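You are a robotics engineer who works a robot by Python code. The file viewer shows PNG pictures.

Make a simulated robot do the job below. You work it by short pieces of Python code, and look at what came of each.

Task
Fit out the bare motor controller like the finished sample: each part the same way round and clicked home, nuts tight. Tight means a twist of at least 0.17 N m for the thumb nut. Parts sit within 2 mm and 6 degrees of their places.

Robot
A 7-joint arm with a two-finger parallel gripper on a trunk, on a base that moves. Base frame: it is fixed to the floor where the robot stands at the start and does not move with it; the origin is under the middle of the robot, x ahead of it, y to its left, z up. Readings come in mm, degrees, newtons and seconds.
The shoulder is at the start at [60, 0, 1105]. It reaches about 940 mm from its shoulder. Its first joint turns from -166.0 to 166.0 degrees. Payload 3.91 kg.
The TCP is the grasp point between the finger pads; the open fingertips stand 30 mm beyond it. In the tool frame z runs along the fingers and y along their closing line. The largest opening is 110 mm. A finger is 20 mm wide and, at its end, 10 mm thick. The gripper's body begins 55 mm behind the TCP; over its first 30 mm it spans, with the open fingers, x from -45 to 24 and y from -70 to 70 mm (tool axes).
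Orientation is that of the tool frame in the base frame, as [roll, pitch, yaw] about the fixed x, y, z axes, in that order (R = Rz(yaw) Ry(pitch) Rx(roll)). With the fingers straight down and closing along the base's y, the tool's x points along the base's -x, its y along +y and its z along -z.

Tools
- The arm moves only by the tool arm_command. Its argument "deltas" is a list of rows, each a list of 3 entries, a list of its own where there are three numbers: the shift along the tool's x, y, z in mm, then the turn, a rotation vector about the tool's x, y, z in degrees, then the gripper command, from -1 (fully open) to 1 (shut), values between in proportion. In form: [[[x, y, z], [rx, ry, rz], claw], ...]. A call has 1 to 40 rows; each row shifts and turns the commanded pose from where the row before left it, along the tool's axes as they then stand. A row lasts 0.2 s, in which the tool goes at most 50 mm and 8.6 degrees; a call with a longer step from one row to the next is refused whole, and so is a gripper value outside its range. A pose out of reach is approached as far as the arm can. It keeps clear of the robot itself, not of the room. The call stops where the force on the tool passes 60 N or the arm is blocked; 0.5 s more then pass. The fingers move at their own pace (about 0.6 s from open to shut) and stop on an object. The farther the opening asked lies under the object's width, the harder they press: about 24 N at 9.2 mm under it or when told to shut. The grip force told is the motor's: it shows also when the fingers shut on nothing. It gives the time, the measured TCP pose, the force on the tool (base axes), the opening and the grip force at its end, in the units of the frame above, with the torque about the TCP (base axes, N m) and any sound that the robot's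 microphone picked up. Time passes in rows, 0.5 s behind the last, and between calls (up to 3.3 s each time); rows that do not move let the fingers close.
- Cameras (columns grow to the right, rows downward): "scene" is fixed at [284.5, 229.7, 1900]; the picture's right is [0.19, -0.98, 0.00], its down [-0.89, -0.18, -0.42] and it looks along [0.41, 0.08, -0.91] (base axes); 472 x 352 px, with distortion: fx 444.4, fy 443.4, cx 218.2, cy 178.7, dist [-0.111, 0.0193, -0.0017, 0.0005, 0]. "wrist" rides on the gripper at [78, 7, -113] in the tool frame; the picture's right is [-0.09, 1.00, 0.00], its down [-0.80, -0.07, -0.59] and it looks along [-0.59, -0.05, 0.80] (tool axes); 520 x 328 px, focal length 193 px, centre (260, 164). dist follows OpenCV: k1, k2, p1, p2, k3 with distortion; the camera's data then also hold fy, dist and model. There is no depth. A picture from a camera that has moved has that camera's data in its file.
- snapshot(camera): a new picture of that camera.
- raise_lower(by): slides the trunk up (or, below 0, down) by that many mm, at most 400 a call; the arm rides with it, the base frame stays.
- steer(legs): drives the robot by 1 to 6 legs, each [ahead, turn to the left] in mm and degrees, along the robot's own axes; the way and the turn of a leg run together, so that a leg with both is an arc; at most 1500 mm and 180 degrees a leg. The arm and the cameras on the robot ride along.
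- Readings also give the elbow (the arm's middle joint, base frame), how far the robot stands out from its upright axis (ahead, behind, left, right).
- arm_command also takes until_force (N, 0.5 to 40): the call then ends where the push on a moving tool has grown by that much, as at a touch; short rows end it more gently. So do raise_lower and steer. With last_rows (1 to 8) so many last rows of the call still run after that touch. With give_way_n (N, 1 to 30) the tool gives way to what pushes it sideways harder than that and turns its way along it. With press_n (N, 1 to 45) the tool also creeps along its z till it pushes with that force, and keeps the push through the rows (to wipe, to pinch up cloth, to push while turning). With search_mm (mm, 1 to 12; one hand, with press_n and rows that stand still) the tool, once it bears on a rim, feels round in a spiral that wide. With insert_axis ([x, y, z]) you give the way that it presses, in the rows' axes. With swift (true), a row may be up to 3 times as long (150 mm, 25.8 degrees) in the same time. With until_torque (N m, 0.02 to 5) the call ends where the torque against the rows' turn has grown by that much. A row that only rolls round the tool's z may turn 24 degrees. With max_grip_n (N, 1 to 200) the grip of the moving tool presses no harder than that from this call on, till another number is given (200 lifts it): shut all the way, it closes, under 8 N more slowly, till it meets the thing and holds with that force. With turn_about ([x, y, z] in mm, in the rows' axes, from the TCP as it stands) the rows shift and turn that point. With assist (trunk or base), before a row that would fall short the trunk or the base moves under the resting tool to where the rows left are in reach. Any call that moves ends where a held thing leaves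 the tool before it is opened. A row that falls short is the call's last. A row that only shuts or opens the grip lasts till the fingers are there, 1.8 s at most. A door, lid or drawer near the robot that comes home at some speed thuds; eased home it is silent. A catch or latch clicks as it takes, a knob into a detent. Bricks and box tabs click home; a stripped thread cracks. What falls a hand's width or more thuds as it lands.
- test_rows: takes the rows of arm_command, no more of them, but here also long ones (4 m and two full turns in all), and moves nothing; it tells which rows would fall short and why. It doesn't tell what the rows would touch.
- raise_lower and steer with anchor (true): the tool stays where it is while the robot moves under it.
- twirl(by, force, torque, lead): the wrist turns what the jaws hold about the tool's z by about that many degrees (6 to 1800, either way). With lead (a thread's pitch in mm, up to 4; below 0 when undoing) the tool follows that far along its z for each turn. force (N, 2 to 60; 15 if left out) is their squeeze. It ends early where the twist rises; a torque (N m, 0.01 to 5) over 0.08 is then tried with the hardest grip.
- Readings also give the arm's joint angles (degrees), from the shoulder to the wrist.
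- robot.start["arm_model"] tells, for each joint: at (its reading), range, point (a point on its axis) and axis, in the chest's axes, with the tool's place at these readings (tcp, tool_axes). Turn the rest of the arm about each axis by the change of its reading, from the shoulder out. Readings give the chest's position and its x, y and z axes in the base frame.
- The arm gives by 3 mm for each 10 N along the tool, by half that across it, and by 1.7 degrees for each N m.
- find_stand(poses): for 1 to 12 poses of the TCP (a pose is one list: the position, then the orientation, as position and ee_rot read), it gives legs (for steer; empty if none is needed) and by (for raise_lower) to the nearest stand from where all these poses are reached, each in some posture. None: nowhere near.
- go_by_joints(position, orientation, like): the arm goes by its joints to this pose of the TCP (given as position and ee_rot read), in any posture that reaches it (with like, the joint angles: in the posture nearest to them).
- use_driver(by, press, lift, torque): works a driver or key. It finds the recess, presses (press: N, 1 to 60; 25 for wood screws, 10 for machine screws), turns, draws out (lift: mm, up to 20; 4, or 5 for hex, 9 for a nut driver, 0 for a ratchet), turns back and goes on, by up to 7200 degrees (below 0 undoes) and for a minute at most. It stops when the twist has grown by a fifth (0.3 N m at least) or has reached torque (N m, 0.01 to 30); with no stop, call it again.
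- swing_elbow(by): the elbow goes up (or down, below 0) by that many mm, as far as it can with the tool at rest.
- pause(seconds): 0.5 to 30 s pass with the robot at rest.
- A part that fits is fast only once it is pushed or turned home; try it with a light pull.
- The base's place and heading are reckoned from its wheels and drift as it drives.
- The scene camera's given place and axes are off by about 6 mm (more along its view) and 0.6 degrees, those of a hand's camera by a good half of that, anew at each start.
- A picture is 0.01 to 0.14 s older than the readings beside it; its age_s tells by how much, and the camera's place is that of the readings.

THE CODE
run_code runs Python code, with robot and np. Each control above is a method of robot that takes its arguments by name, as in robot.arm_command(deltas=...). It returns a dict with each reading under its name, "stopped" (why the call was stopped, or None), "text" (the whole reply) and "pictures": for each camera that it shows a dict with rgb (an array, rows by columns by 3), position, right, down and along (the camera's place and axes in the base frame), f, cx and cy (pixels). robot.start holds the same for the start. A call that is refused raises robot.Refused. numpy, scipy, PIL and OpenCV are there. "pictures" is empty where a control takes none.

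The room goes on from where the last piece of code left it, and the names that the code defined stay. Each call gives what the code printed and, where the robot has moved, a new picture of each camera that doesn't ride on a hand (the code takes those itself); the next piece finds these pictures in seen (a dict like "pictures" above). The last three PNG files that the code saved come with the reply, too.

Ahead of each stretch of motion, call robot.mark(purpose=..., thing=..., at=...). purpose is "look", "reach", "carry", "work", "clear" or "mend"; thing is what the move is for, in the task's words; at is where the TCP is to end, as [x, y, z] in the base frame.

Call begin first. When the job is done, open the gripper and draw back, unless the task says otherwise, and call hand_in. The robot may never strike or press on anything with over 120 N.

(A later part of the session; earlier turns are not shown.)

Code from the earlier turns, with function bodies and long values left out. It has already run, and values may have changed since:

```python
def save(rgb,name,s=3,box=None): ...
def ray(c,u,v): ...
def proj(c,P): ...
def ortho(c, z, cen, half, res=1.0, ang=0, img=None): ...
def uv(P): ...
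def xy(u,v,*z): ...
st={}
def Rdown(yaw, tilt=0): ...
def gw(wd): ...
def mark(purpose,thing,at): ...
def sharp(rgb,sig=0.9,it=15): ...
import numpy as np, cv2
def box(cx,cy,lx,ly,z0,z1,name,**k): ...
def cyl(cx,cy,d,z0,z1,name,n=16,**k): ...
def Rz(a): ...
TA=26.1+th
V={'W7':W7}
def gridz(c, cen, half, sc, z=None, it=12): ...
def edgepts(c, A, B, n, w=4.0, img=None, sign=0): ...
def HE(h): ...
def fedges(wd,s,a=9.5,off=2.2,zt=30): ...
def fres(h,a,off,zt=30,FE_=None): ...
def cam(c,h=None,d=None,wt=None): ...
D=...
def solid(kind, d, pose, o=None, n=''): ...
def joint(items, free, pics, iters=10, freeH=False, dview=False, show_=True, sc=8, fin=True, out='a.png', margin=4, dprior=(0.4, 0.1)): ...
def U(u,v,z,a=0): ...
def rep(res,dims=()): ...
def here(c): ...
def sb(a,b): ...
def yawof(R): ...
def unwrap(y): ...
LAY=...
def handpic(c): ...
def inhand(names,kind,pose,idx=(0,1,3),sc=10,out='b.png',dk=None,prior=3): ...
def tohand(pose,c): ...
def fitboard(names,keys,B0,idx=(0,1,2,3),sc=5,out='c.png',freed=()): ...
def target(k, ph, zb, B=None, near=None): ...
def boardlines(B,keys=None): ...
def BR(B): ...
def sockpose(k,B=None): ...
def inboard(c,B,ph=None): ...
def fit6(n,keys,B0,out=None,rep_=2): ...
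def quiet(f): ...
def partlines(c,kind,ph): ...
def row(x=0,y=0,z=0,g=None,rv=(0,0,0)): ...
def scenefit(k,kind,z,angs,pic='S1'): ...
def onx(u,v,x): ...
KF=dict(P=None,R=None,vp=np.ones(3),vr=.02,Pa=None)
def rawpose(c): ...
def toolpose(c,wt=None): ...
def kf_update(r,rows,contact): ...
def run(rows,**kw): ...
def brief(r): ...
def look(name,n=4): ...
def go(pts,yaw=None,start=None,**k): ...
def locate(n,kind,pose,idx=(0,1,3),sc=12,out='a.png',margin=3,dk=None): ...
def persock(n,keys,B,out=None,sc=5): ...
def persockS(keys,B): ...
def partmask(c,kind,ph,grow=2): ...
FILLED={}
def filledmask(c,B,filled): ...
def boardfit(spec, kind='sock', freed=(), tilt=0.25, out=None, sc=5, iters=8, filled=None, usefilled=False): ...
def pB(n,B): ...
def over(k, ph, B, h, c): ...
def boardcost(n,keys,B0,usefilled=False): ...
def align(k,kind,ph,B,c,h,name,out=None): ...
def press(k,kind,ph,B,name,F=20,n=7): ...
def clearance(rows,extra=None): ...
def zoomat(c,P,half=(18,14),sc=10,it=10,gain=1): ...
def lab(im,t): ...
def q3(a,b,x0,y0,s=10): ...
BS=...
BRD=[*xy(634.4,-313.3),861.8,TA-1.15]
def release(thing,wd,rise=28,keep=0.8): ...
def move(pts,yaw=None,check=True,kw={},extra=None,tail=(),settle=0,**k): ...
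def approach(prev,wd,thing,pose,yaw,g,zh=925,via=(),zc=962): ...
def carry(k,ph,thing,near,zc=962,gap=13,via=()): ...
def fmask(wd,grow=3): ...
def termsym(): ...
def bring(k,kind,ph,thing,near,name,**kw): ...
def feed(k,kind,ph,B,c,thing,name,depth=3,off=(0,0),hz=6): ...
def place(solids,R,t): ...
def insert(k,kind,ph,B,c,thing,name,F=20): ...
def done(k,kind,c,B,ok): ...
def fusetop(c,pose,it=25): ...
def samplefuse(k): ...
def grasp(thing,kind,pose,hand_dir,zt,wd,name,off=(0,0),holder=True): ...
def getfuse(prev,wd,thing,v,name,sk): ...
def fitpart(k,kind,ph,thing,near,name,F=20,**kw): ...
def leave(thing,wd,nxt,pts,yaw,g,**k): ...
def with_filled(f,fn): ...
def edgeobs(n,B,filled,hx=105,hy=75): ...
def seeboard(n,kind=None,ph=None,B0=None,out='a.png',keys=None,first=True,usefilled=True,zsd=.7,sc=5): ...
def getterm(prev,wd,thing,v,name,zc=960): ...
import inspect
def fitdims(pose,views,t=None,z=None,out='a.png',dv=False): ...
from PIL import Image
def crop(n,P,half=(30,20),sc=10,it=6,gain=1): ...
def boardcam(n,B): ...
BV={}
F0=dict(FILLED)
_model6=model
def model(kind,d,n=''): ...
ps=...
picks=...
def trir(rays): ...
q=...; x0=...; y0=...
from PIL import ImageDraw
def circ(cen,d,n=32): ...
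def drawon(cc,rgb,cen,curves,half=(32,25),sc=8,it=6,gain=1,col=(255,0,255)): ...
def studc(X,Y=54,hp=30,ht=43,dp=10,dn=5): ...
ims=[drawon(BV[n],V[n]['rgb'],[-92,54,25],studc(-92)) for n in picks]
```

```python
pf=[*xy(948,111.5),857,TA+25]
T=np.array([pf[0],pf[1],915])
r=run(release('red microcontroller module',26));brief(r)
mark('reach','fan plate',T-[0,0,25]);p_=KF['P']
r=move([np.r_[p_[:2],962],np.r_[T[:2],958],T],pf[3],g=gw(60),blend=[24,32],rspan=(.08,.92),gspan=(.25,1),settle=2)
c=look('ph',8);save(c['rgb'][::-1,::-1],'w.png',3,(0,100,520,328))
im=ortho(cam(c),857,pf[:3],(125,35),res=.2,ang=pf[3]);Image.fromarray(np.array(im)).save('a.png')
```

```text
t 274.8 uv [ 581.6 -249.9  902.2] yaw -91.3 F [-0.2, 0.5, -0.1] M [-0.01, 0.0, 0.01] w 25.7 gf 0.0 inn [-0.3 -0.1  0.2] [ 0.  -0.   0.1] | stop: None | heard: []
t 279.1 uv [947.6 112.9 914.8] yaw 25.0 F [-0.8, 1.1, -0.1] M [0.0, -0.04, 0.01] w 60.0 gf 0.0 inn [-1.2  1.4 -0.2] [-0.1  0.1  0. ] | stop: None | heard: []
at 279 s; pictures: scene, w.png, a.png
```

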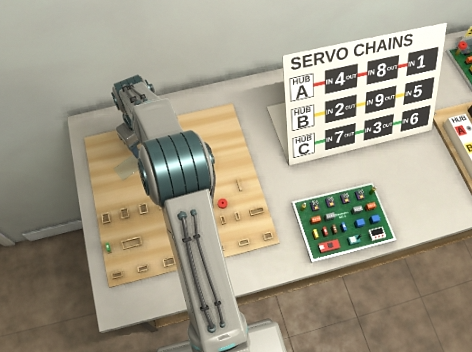

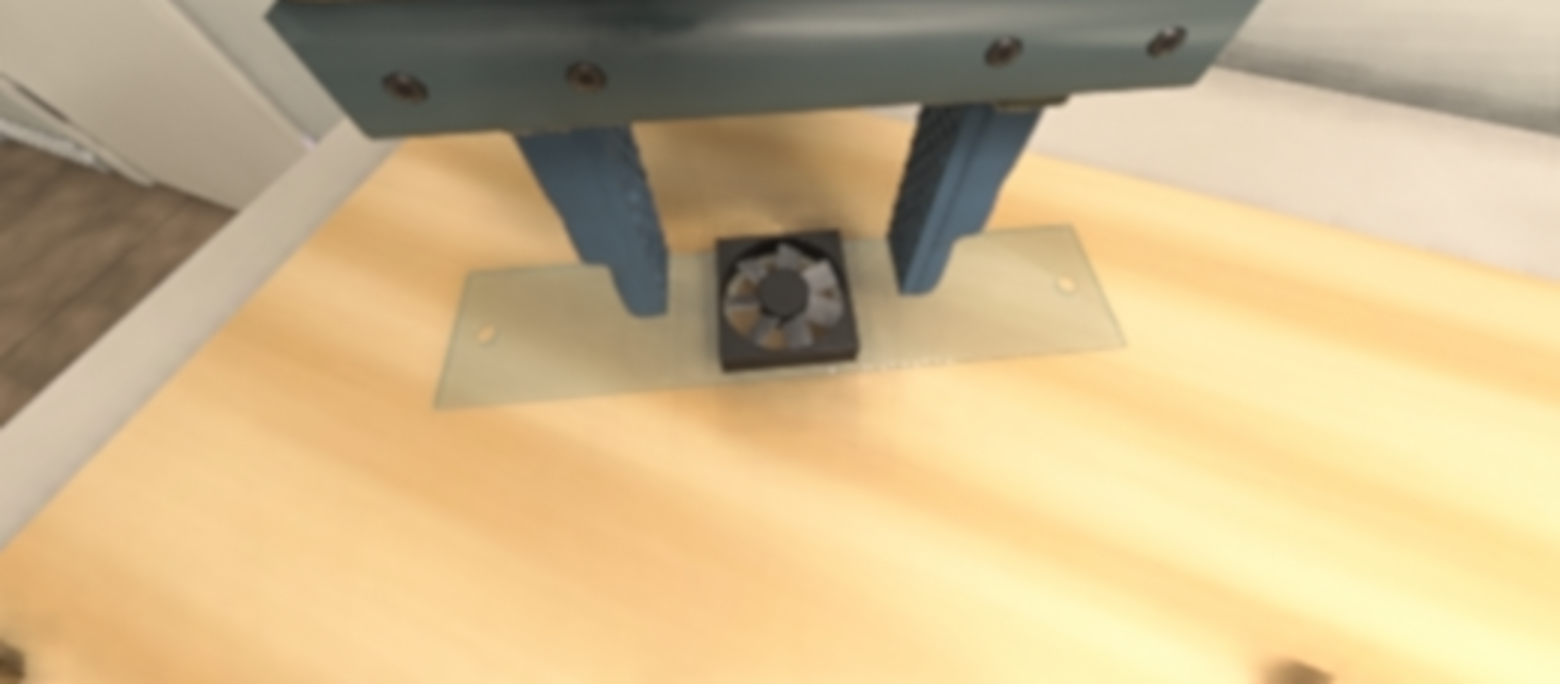

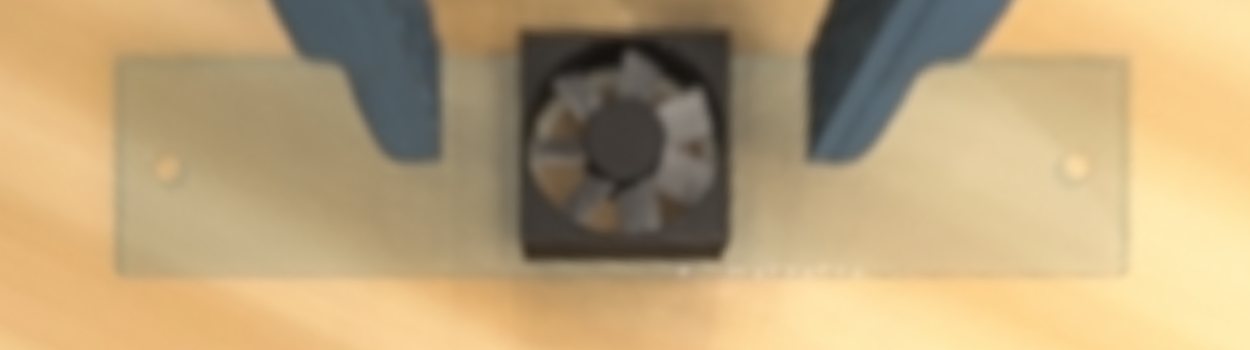

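```python
a=np.radians(pf[3]);up=np.array([np.cos(a),np.sin(a),0]);rt=np.array([np.sin(a),-np.cos(a),0])
Pf=np.array(pf[:3])+2.9*up-.5*rt;pf=[Pf[0],Pf[1],856.5,pf[3]+.2]
T=np.array([pf[0],pf[1],889.0]);mark('reach','fan plate',T)
r=move([T+[0,0,12],T],pf[3],g=gw(51),vmax=16,rspan=(0,.55),blend=8,tail=[row(g=gw(51)),row(g=1)])
c=look('pc',10);save(c['rgb'][::-1,::-1],'w.png',3,(0,100,520,328))
hc=cam(handpic(c));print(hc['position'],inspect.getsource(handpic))
im=ortho(hc,-34,[0,0,-34],(125,35),res=.2,ang=0);Image.fromarray(np.array(im)).save('a.png')
```

```text
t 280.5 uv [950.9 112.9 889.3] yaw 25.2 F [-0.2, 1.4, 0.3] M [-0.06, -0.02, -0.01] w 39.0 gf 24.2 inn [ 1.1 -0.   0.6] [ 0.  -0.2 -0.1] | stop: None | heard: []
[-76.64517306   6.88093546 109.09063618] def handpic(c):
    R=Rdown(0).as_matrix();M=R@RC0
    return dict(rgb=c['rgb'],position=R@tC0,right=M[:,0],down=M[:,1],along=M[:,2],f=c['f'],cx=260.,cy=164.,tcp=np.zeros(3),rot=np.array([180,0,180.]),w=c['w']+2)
at 281 s; pictures: scene, w.png, a.png
```

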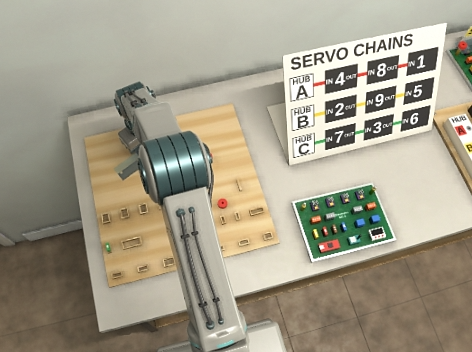

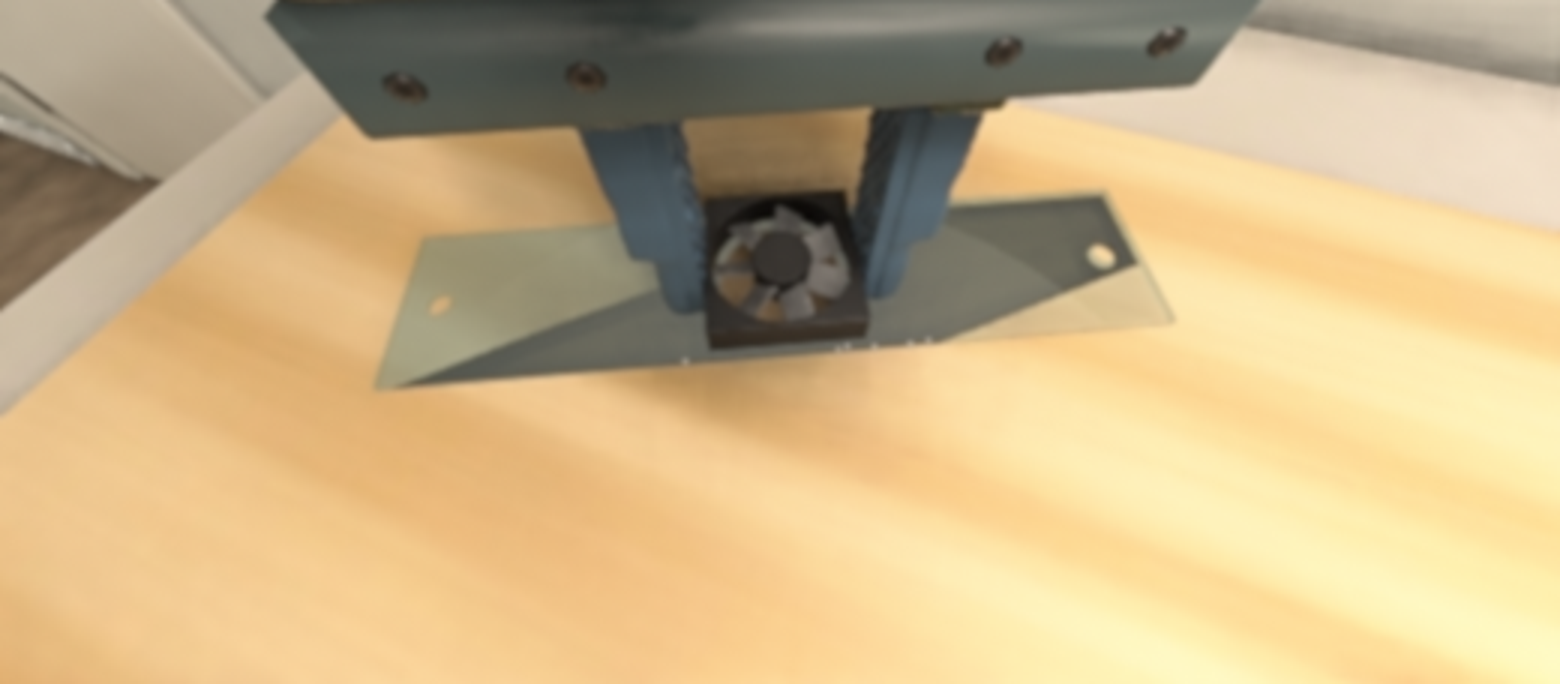

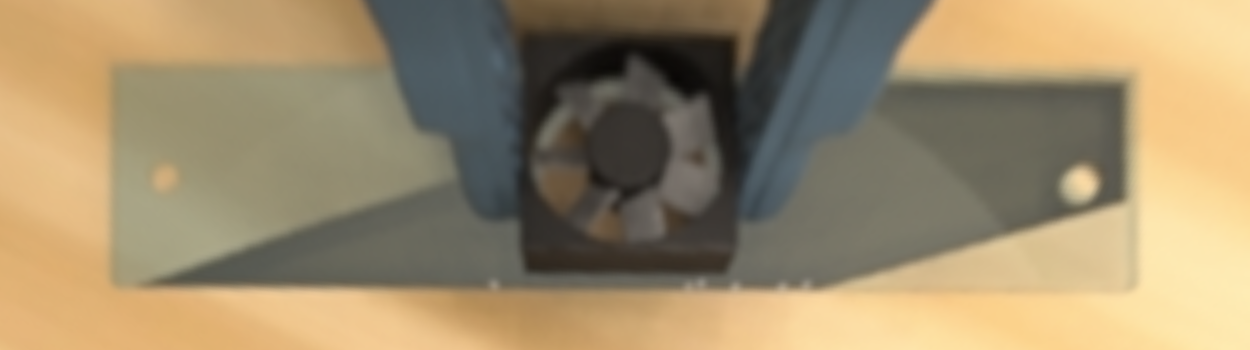

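```python
php=[-.9,.4,-35.8,-.35]
PL=np.array([[a,b,z] for a in(-22,22) for b in(-102,102) for z in (35,)],float)
Cb=np.array(BRD[:3])+BR(BRD)@np.array([0,54,41.5+7]);yw=unwrap(BRD[3]-php[3])
T=Cb-Rz(yw)@np.array(php[:3]);print(uv(T),yw-TA,uv(BRD[:3]),BRD[3]-TA)
p_=KF['P'];mark('carry','fan plate',T-[0,0,20])
pts=[np.r_[p_[:2],972],xy(725,-95,975),np.r_[T[:2],973],T]
rows,_=go(pts,yw,blend=[40,130,22],rspan=(.1,.7),vmax=38);print(len(rows),clearance(rows,PL))
r=move(pts,yw,blend=[40,130,22],rspan=(.1,.7),vmax=38,extra=PL,settle=3)
c=look('pb',10);save(c['rgb'][::-1,::-1],'w.png',4,(90,120,430,300))
hc=cam(handpic(c));im=ortho(hc,-34,[0,0,-34],(125,35),res=.2,ang=0);Image.fromarray(np.array(im)).save('a.png')
```

```text
[ 689.6 -314.   946.1] -0.7036563653336003 [ 634.7 -312.6  861.8] -1.0536563653336017
18 (73, 95)
t 284.8 uv [ 690.  -314.7  945.5] yaw -0.7 F [-0.2, -0.5, -0.1] M [0.0, -0.03, 0.01] w 39.0 gf 23.7 inn [ 0.8 -0.6 -0.7] [ 0.2 -0.  -0. ] | stop: None | heard: []
at 285 s; pictures: scene, w.png, a.png
```

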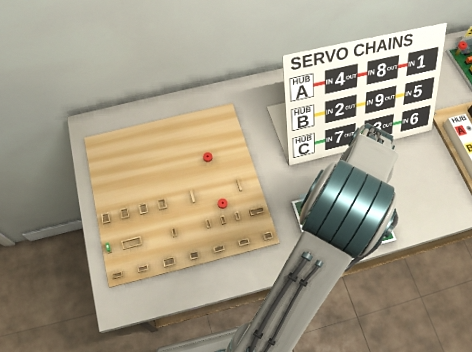

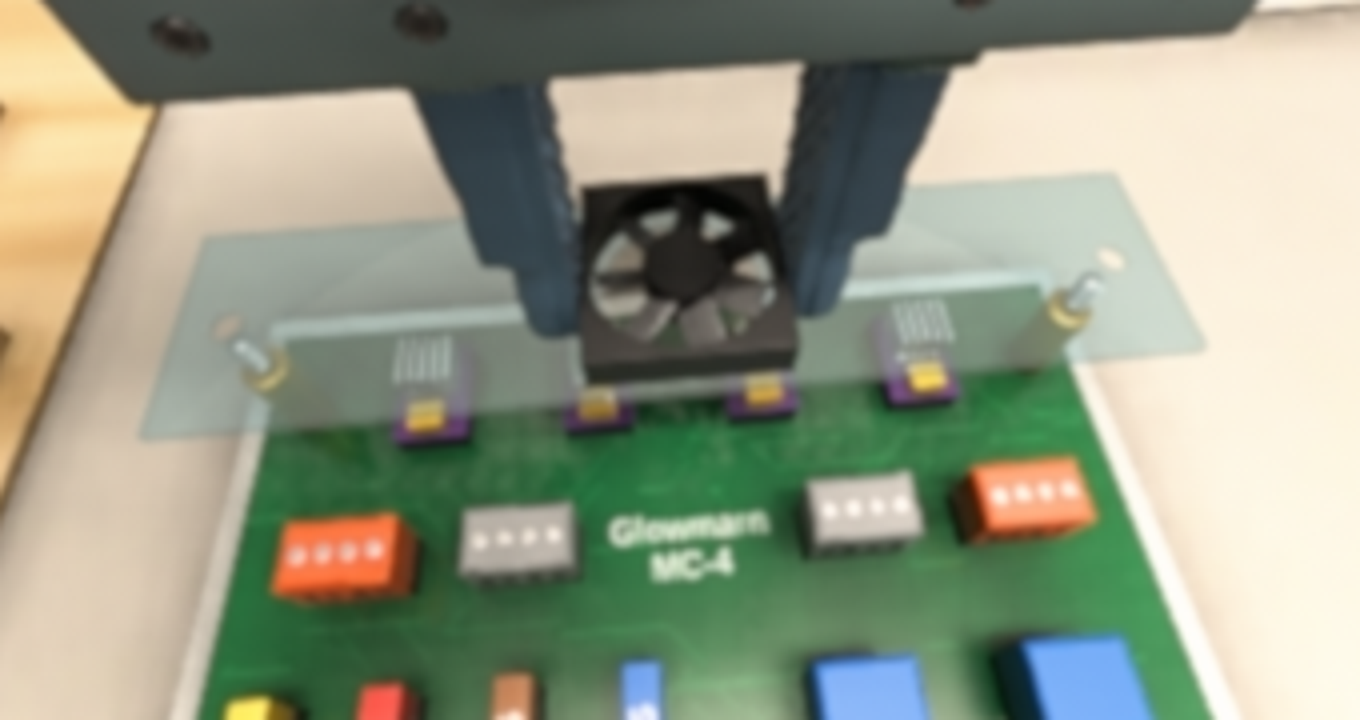

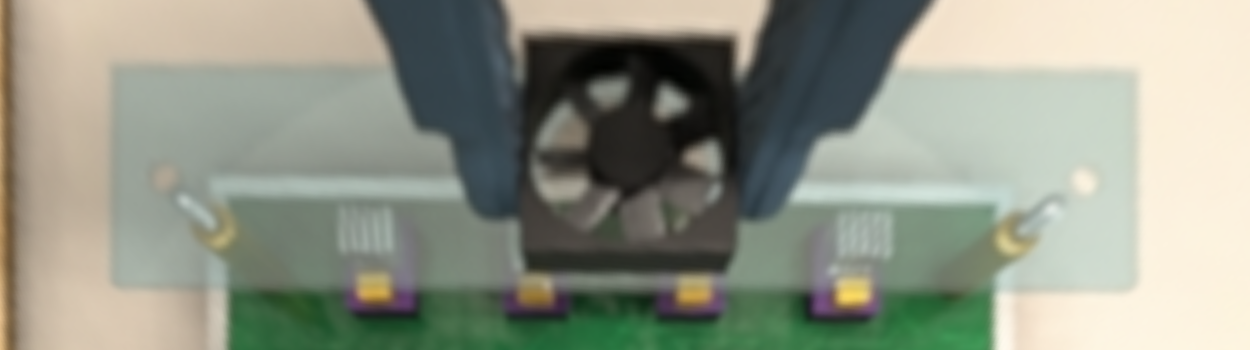

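```python
B=seeboard('pb',None,None,keys=[k for k in LAY if k[0] in 'tfr' or k in('mcu','disp')],out='b.png')
def tohandP(P,c):
    p_,R_=here(c);return Rdown(0).apply(R_.inv().apply(np.array(P)-p_))
def studs_in_hand(B,c,z=41.5): return [tohandP(np.array(B[:3])+BR(B)@[X,54,z],c) for X in(-92,92)]
S=studs_in_hand(B,c);print(np.round(S,2))
hc=cam(handpic(c));ims=[]
for s_,sg in zip(S,(1,-1)):
    cur=[circ(s_,5),circ(s_-[0,0,13],10),circ([-.8,sg*92,-32.8],6.6),circ([-.8,sg*92,-35.8],6.6)]
    ims.append(drawon(hc,c['rgb'],[0,sg*92,-42],cur,half=(20,16),sc=18))
    ims.append(drawon(hc,c['rgb'],[0,sg*92,-42],[],half=(20,16),sc=18,it=3))
Image.fromarray(np.vstack([np.hstack(ims[0::2]),np.hstack(ims[1::2])])).save('a.png')
```

```text
pb board [ 635.06 -312.84  862.2 ] ang -1.19 tilt [-0.09  0.09]
   edges 22 rms 0.27 ['t1', 't2', 't3', 't4', 'f1', 'f2', 'f3', 'f4', 'r1', 'r2'] (array([ 0.63, 54.84, 83.44]), 'yaw', np.float64(0.49), 'lean', array([0.21, 0.11]))
[[ -0.12  92.79 -41.6 ]
 [ -1.71 -91.2  -42.26]]
at 285 s; pictures: b.png, a.png
```

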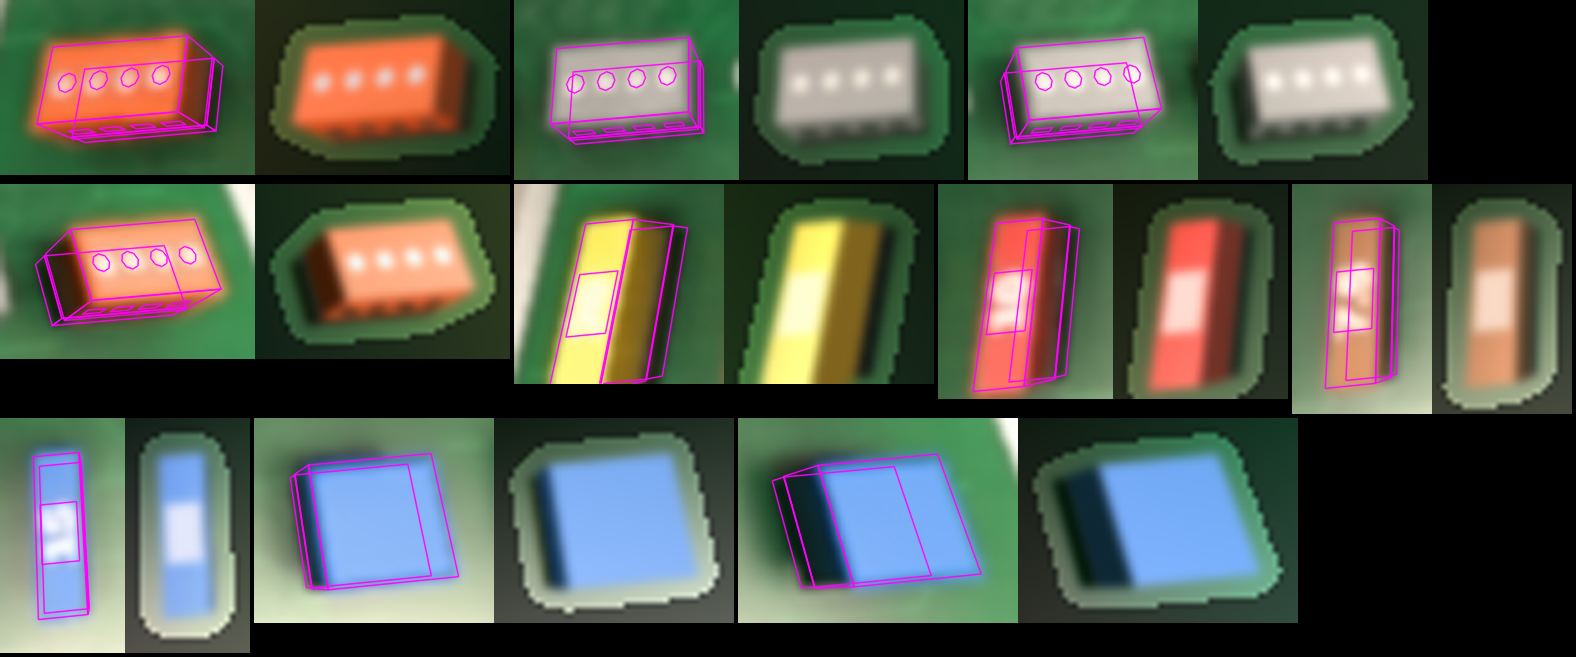

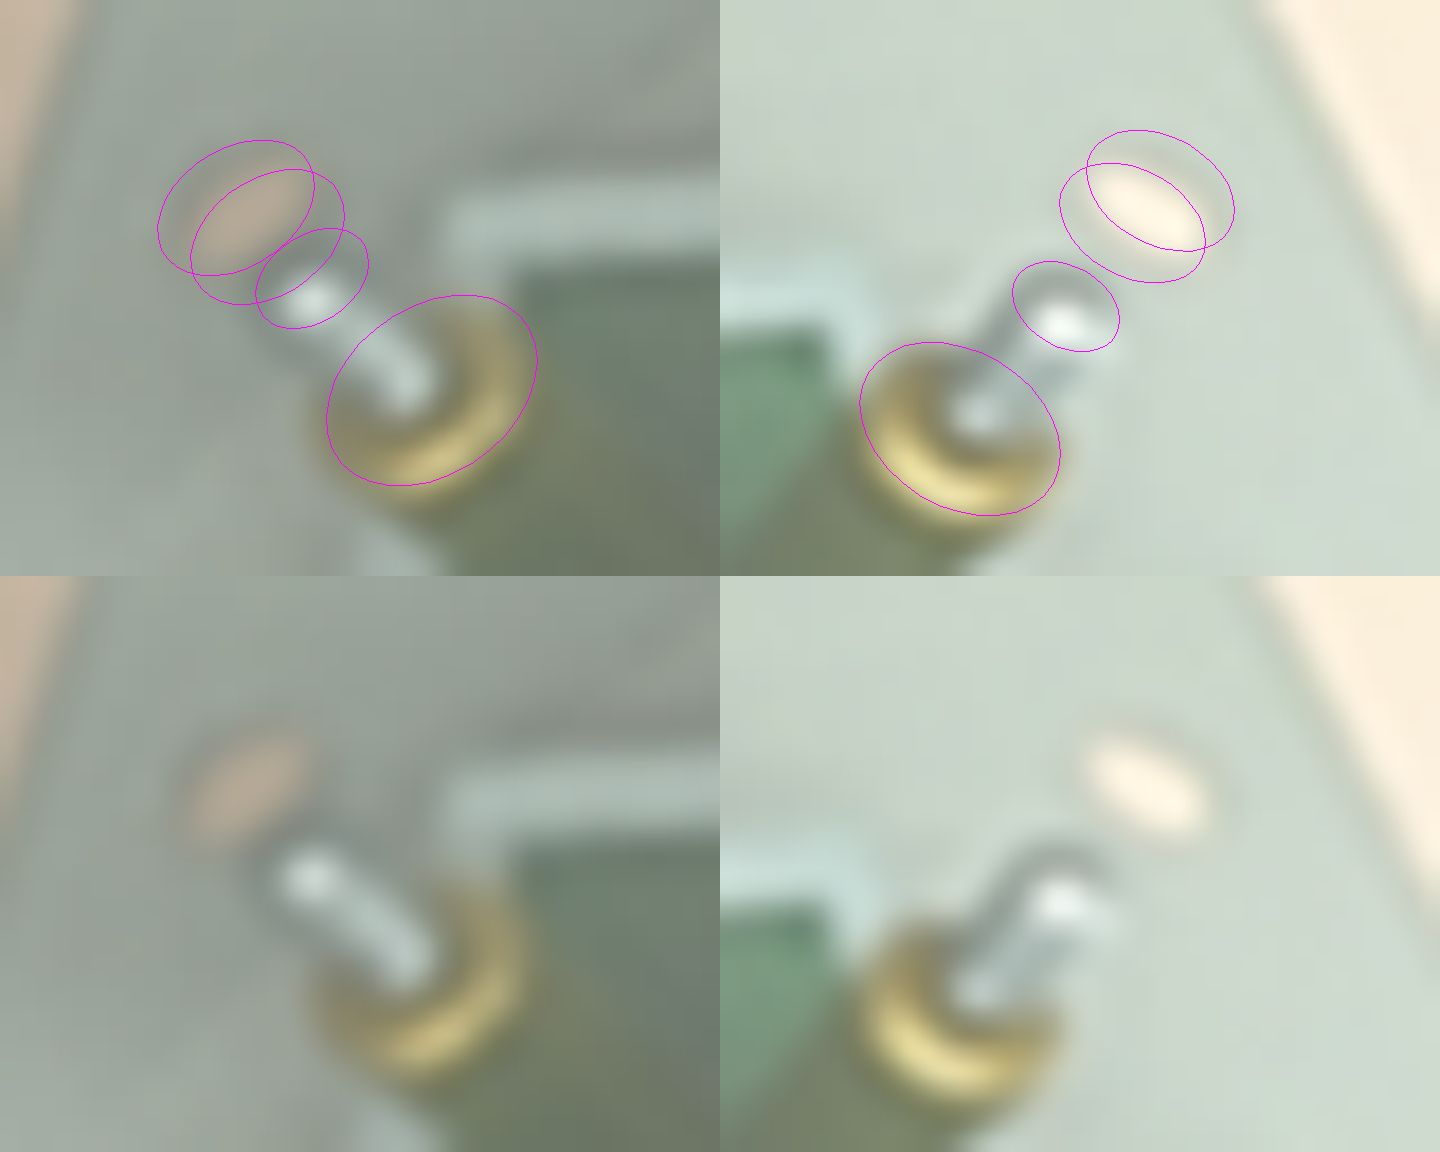

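```python
mark('carry','fan plate',KF['P']-[0,0,19.5])
r=run([row(.3,.6,2.5,rv=(0,0,.28)),row(.1,.2,2.2),row(0,0,1.5),row(0,0,1.5),row(0,0,1.3)]);brief(r);print(st['text'][:260])
c=look('pm',8)
B=seeboard('pm',None,None,B,keys=[k for k in LAY if k[0] in 'tfr' or k in('mcu','disp')],first=False,out=None)
def studpic(B,c,name='a.png'):
    S=studs_in_hand(B,c);print(np.round(S,2))
    hc=cam(handpic(c));ims=[]
    for s_,sg,x in zip(S,(1,-1),(-.5,-1.1)):
        cur=[circ(s_,5),circ(s_-[0,0,13],10),circ([x,sg*92.1,-32.8],6.6)]
        ims.append(drawon(hc,c['rgb'],[0,sg*92,-37],cur,half=(20,16),sc=15))
        ims.append(drawon(hc,c['rgb'],[0,sg*92,-37],[],half=(20,16),sc=15,it=3))
    Image.fromarray(np.vstack([np.hstack(ims[0::2]),np.hstack(ims[1::2])])).save(name)
studpic(B,c)
```

```text
t 286.4 uv [ 689.4 -313.5  936.5] yaw -0.9 F [0.5, 0.6, -0.3] M [0.03, -0.02, 0.01] w 39.0 gf 23.9 inn [-0.9  0.7 -0. ] [-0.   0.  -0.3] | stop: None | heard: []
clock: 286.4
position: [756.5, 15.3, 936.1]
ee_rot: [-179.9, 0.0, -155.2]
force: [0.5, 0.6, -0.3]
moment: [0.03, -0.02, 0.01]
gripper_width: 39.0
finger_force: 23.9
joint angles: [46.7, 37.2, 0.4, 102.8, -0.4, 39.8, -45.5]
elbow: [521.1, 105.2, 1386.7]
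joints 
pm board [ 634.94 -312.34  862.41] ang -1.31 tilt [-0.    0.09]
   edges 21 rms 0.3 ['t1', 't2', 't3', 't4', 'f1', 'f2', 'f3', 'f4', 'r1', 'r2'] (array([-0.21, 54.46, 74.13]), 'yaw', np.float64(0.46), 'lean', array([0.2 , 0.02]))
[[  0.26  91.9  -32.3 ]
 [ -1.21 -92.09 -32.95]]
at 286 s; pictures: scene, a.png
```

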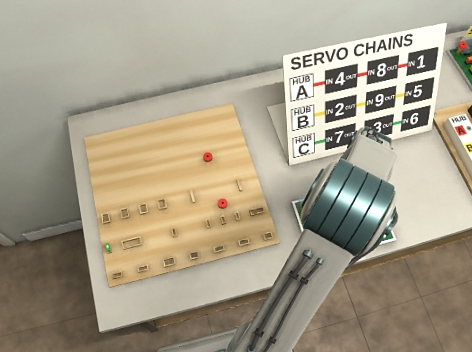

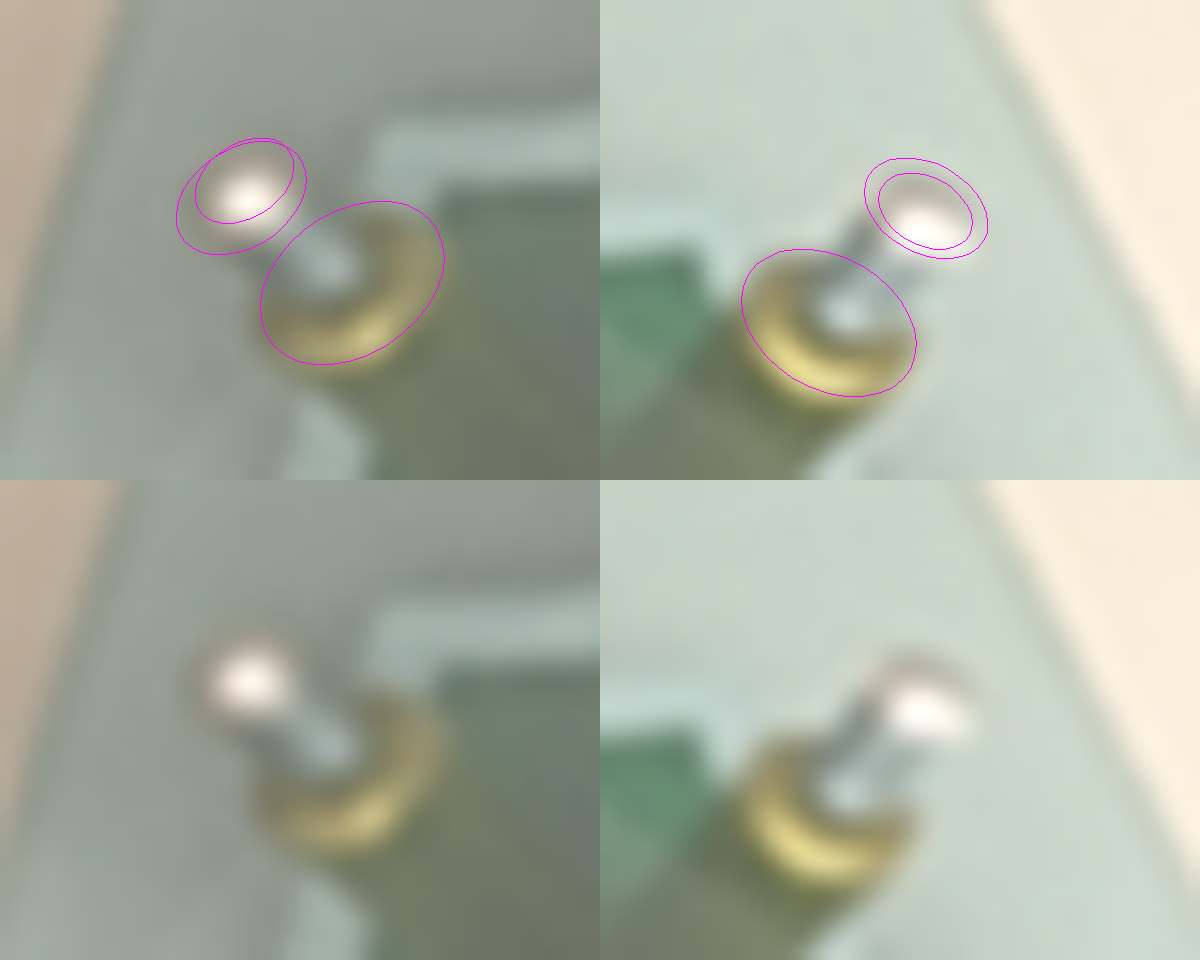

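```python
r=run([row(0,0,3.5),row(0,0,3),row(0,0,2),row(0,0,1.3),row(0,0,1),row(0,0,.8),row(0,0,.8)],until_force=3);brief(r);print(st['text'][:400])
c=look('pn',8)
B=seeboard('pn',None,None,B,keys=[k for k in LAY if k[0] in 'tfr' or k in('mcu','disp')],first=False,out=None)
studpic(B,c);save(c['rgb'][::-1,::-1],'w.png',4,(90,120,430,300))
```

```text
t 288.3 uv [ 689.3 -313.2  927.7] yaw -0.8 F [0.3, 0.2, 1.3] M [0.1, 0.03, -0.03] w 39.0 gf 23.9 inn [-0.4  0.4  3.5] [-0.1 -0.1 -0.2] | stop: stopped in row 7: the force on the tool changed by as much as was asked; the commanded pose now lies on the row's line, as far along as the tool got | heard: []
clock: 288.3
position: [755.9, 14.9, 927.9]
ee_rot: [180.0, 0.1, -155.1]
force: [0.3, 0.2, 1.3]
moment: [0.1, 0.03, -0.03]
gripper_width: 39.0
finger_force: 23.9
joint angles: [46.7, 38.2, 0.5, 102.9, -0.4, 38.8, -45.6]
elbow: [522.7, 102.7, 1378.7]
joints allow a turn about the tool's z of: [270.0, -170.0]
trunk travel left (down, up): [-551.0, 59.0]
robot x, y, heading: [219.6, 173.0, 25.2]
stan
pn board [ 634.69 -312.41  862.56] ang -1.24 tilt [0.   0.01]
   edges 19 rms 0.31 ['t1', 't2', 't3', 't4', 'f1', 'f2', 'f3', 'f4', 'r1', 'r2'] (array([-0.39, 54.62, 65.11]), 'yaw', np.float64(0.45), 'lean', array([0.1 , 0.06]))
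[[ 7.000e-02  9.166e+01 -2.345e+01]
 [-1.360e+00 -9.234e+01 -2.378e+01]]
at 288 s; pictures: scene, a.png, w.png
```

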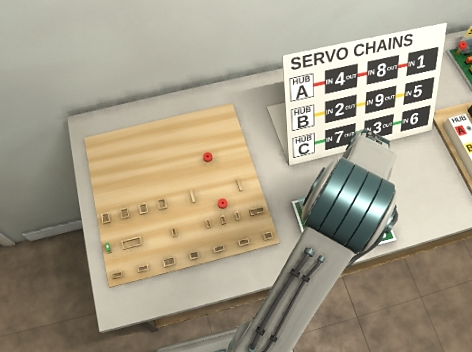

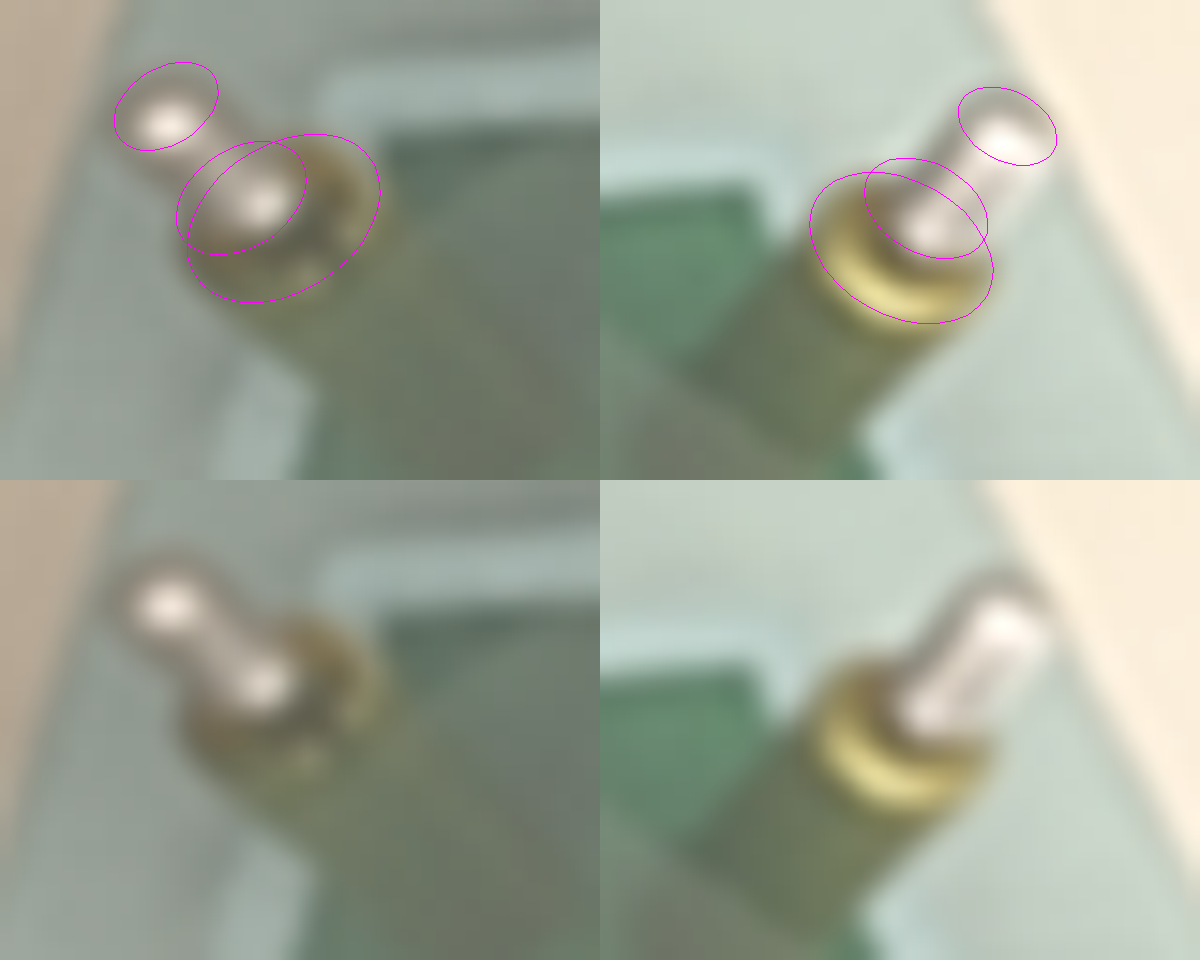

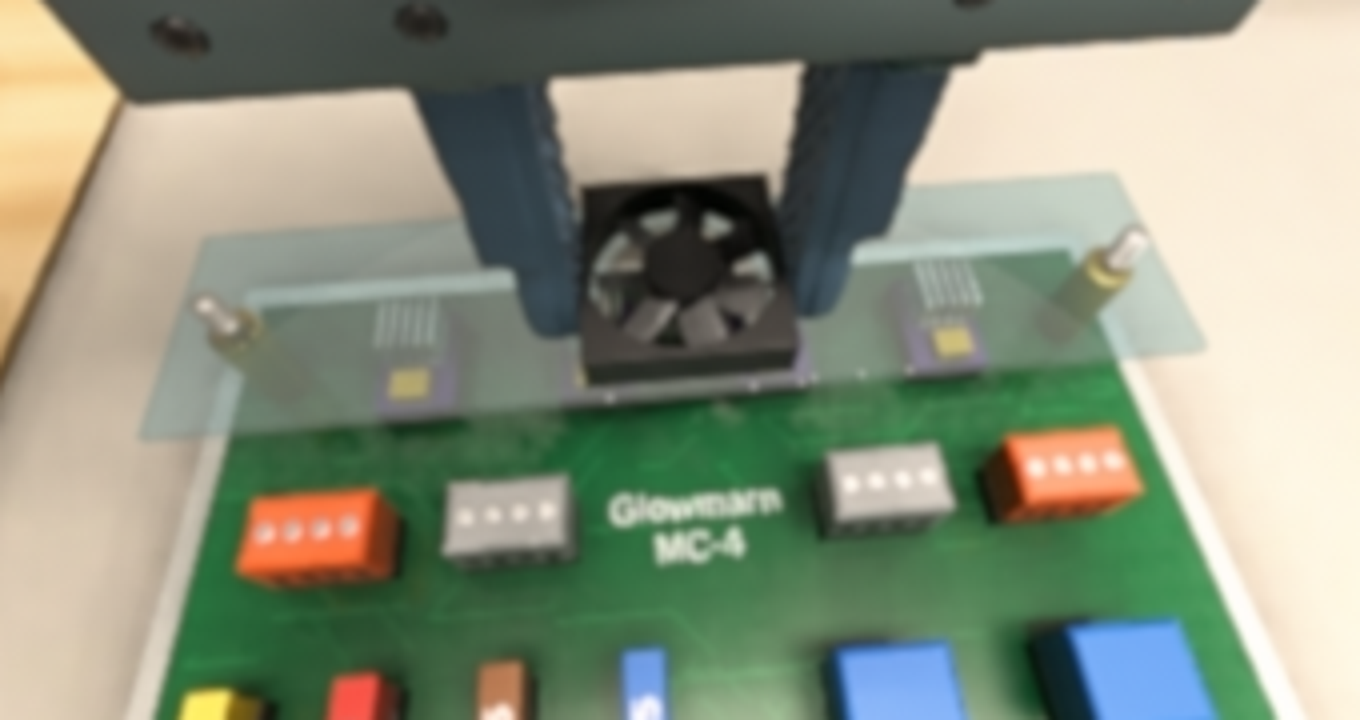

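```python
N2=xy(755,-35,858);N1=xy(892,-32,858)
def seen_in(P,maxd=300):
    o=[]
    for n in V:
        if n=='S1': continue
        cc=cam(V[n]);d=np.array(P)-cc['position']
        if d@cc['along']<30: continue
        q=proj(cc,[P])[0]
        if 20<q[0]<500 and 15<q[1]<300 and np.linalg.norm(d)<maxd and fmask(V[n]['w'],6)[int(q[1]),int(q[0])]>0 and q[1]<180: o.append((n,int(np.linalg.norm(d)),int(np.degrees(np.arccos(-d[2]/np.linalg.norm(d))))))
    return o
print(seen_in(N2));print(seen_in(N1))
L2=[n for n,_,_ in seen_in(N2)];L1=[n for n,_,_ in seen_in(N1)]
ims=[crop(n,N2,(24,20),8) for n in L2 if n[-1] in 'h'][:8]+[crop(n,N1,(24,20),8) for n in L1 if n[-1] in 'h'][:2]
ims+=[crop('W3',np.array(BS[:3])+BR(BS)@[X,53,38],(24,20),8) for X in(-92,92)]
while len(ims)%4: ims.append(ims[0]*0)
Image.fromarray(np.vstack([np.hstack(ims[i:i+4]) for i in range(0,len(ims),4)])).save('a.png')
```

```text
[('f3c', 194, 40), ('f4h', 252, 46), ('f4c', 234, 51), ('qh', 226, 36), ('qc', 196, 42), ('t3h', 208, 33), ('t3c', 185, 37), ('t2h', 230, 41), ('t2c', 212, 46), ('dih', 192, 28), ('dic', 172, 32)]
[]
at 288 s; pictures: a.png
```

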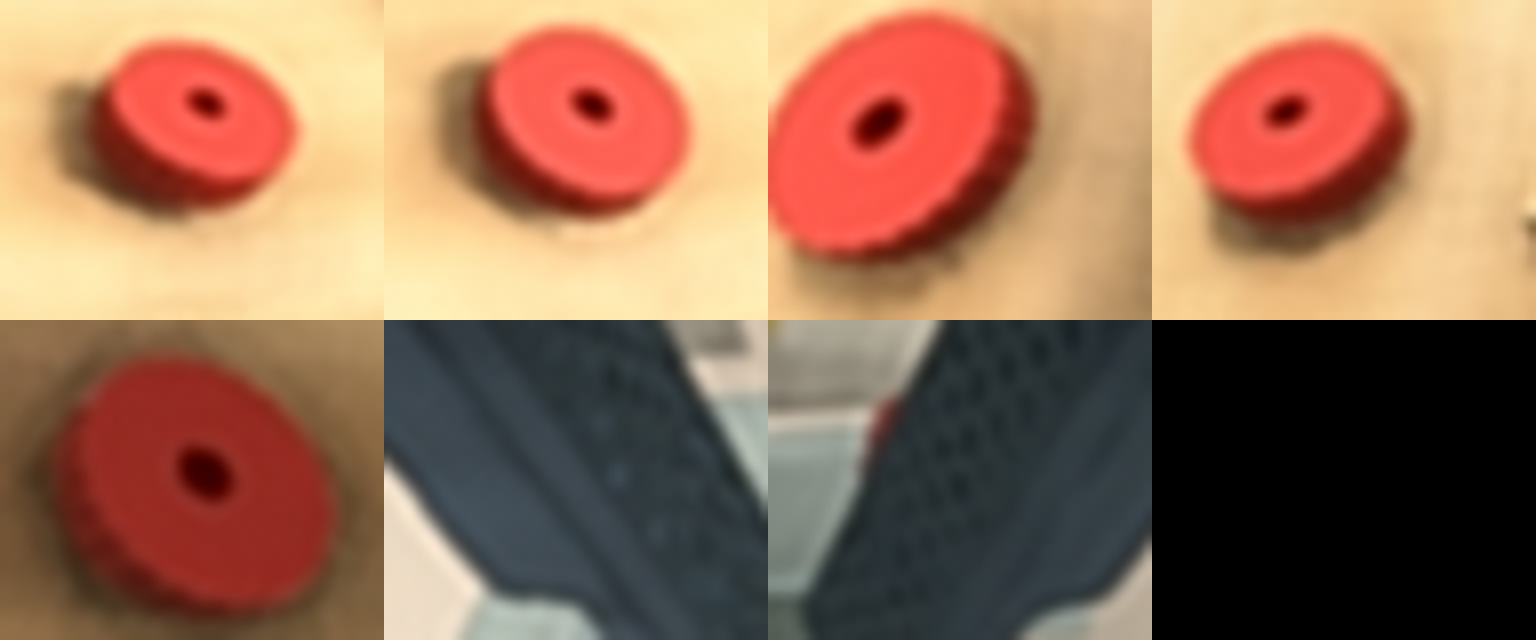

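```python
_model7=model
def model(kind,d,n=''):
    if kind=='nut':
        a=np.linspace(0,2*np.pi,13)[:-1]
        return [cyl(0,0,d['d'],0,d['t'],n+'b',n=24,onecol=True),[(n+'h',np.stack([np.cos(a)*d['hd']/2,np.sin(a)*d['hd']/2,0*a+d['t']+.02],1))]]
    return _model7(kind,d,n)
D['nut']=dict(d=28,t=9,hd=5)
pn=[*xy(756,-35),854,TA];vs=['f4h','qh','t3h','t2h','dih','dic','t3c','f3c']
for it in range(3):
    r_=joint(dict(p=('nut','nut',pn,vs)),[('p',0,5),('p',1,5),('p',2,5)]+[('nut',k,5) for k in('d','t','hd')],V,sc=5,margin=3,show_=it==2,out='a.png',dview=it>0)
    pn=r_['poses']['p'];D['nut']=r_['dims']['nut'];print(uv(pn[:3]),{k:round(float(v),2) for k,v in D['nut'].items()},r_['rms'],r_['sd'])
a=crop('W2',np.array(BS[:3])+BR(BS)@[0,53,38],(85,25),8);Image.fromarray(a).save('b.png')
```

```text
[757.8 -34.8 855.3] {'d': 26.1, 't': 9.17, 'hd': 21.72} 6.017769981974993 {('p', 0): np.float64(0.04), ('p', 1): np.float64(0.02), ('p', 2): np.float64(0.08), ('nut', 'd'): np.float64(0.05), ('nut', 't'): np.float64(0.09), ('nut', 'hd'): np.float64(0.1)}
[758.7 -35.5 855.8] {'d': 25.49, 't': 10.04, 'hd': 23.7} 5.5842872710283125 {('p', 0): np.float64(0.12), ('p', 1): np.float64(0.07), ('p', 2): np.float64(0.19), ('nut', 'd'): np.float64(0.06), ('nut', 't'): np.float64(0.08), ('nut', 'hd'): np.float64(0.11)}
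[758.4 -35.7 856. ] {'d': 24.93, 't': 9.37, 'hd': 23.46} 5.397090866582202 {('p', 0): np.float64(0.11), ('p', 1): np.float64(0.07), ('p', 2): np.float64(0.18), ('nut', 'd'): np.float64(0.06), ('nut', 't'): np.float64(0.08), ('nut', 'hd'): np.float64(0.11)}
at 288 s; pictures: a.png, b.png
```

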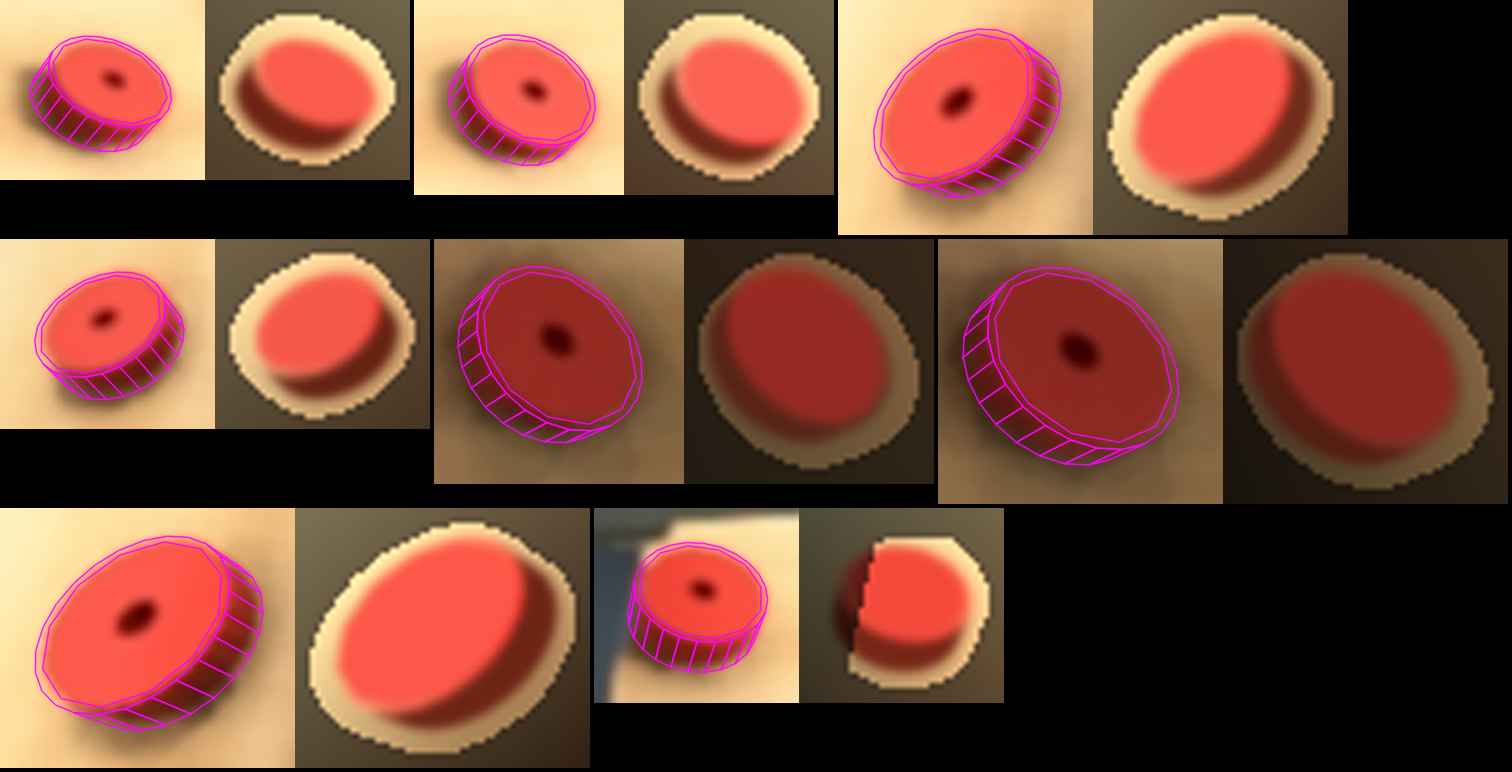

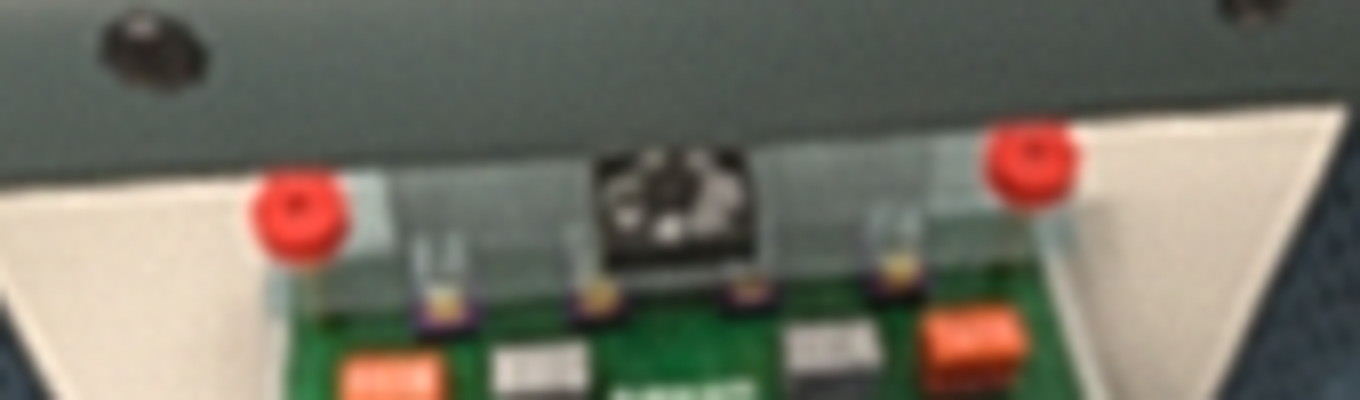

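```python
D['nut'].update(hd=4.8)
for it in range(3):
    r_=joint(dict(p=('nut','nut',pn,vs)),[('p',0,5),('p',1,5),('p',2,5)]+[('nut',k,5) for k in('d','t')]+[('nut','hd',.2)],V,sc=5,margin=3,show_=it==2,out='a.png',dview=True)
    pn=r_['poses']['p'];D['nut']=r_['dims']['nut'];print(uv(pn[:3]),{k:round(float(v),2) for k,v in D['nut'].items()},r_['rms'])
print(r_['dv'])
def darkblob(n,P,rad=4,cc=None):
    cc=cc or cam(V[n]);q=proj(cc,[P])[0];g=np.asarray(V[n]['rgb'],float)[...,0]
    for _ in range(4):
        yy,xx=np.mgrid[:g.shape[0],:g.shape[1]];d=np.hypot(xx-q[0],yy-q[1]);ring=np.median(g[(d>rad)&(d<rad+2)]);w=np.clip(ring-g-.25*(ring-g[d<rad].min()),0,None)*(d<rad+1)
        q=np.array([(w*xx).sum(),(w*yy).sum()])/w.sum()
    return q
top=np.array(pn[:3])+[0,0,D['nut']['t']]
rays=[ray(cam(V[n]),*darkblob(n,top,5 if n[:2] in('di','t3') else 3.5)) for n in vs+['t2c','qc','f4c']]
P_,e_=trir(rays);print(uv(P_),e_)
```

```text
[758.  -35.6 856.5] {'d': 24.02, 't': 9.15, 'hd': 4.96} 5.039427243317514
[758.1 -35.7 856.9] {'d': 24.01, 't': 8.81, 'hd': 5.02} 4.899644573717878
[757.9 -35.7 857. ] {'d': 24.0, 't': 8.67, 'hd': 5.04} 4.875346204752195
{'dic': array([ 0.01,  0.68,  0.3 ,  0.05, -0.  ,  0.02]), 'dih': array([ 0.44,  0.95,  0.13,  0.05, -0.01, -0.03]), 'f3c': array([ 0.03, -0.24,  0.13, -0.03,  0.01, -0.02]), 'f4h': array([ 0.51, -0.06,  0.62, -0.05, -0.05,  0.04]), 'qh': array([ 0.52,  0.57,  0.24, -0.01, -0.03,  0.06]), 't2h': array([ 0.27,  0.02,  0.26, -0.  , -0.02,  0.03]), 't3c': array([-0.08,  0.28, -0.32, -0.07,  0.1 ,  0.08]), 't3h': array([-0.18,  0.05, -0.08, -0.05,  0.06,  0.05])}
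[757.6 -36.1 865.9] [0.59, 0.68, 0.69, 0.28, 0.67, 0.32, 0.72, 0.68, 0.14, 0.38, 0.47]
at 288 s; pictures: a.png
```

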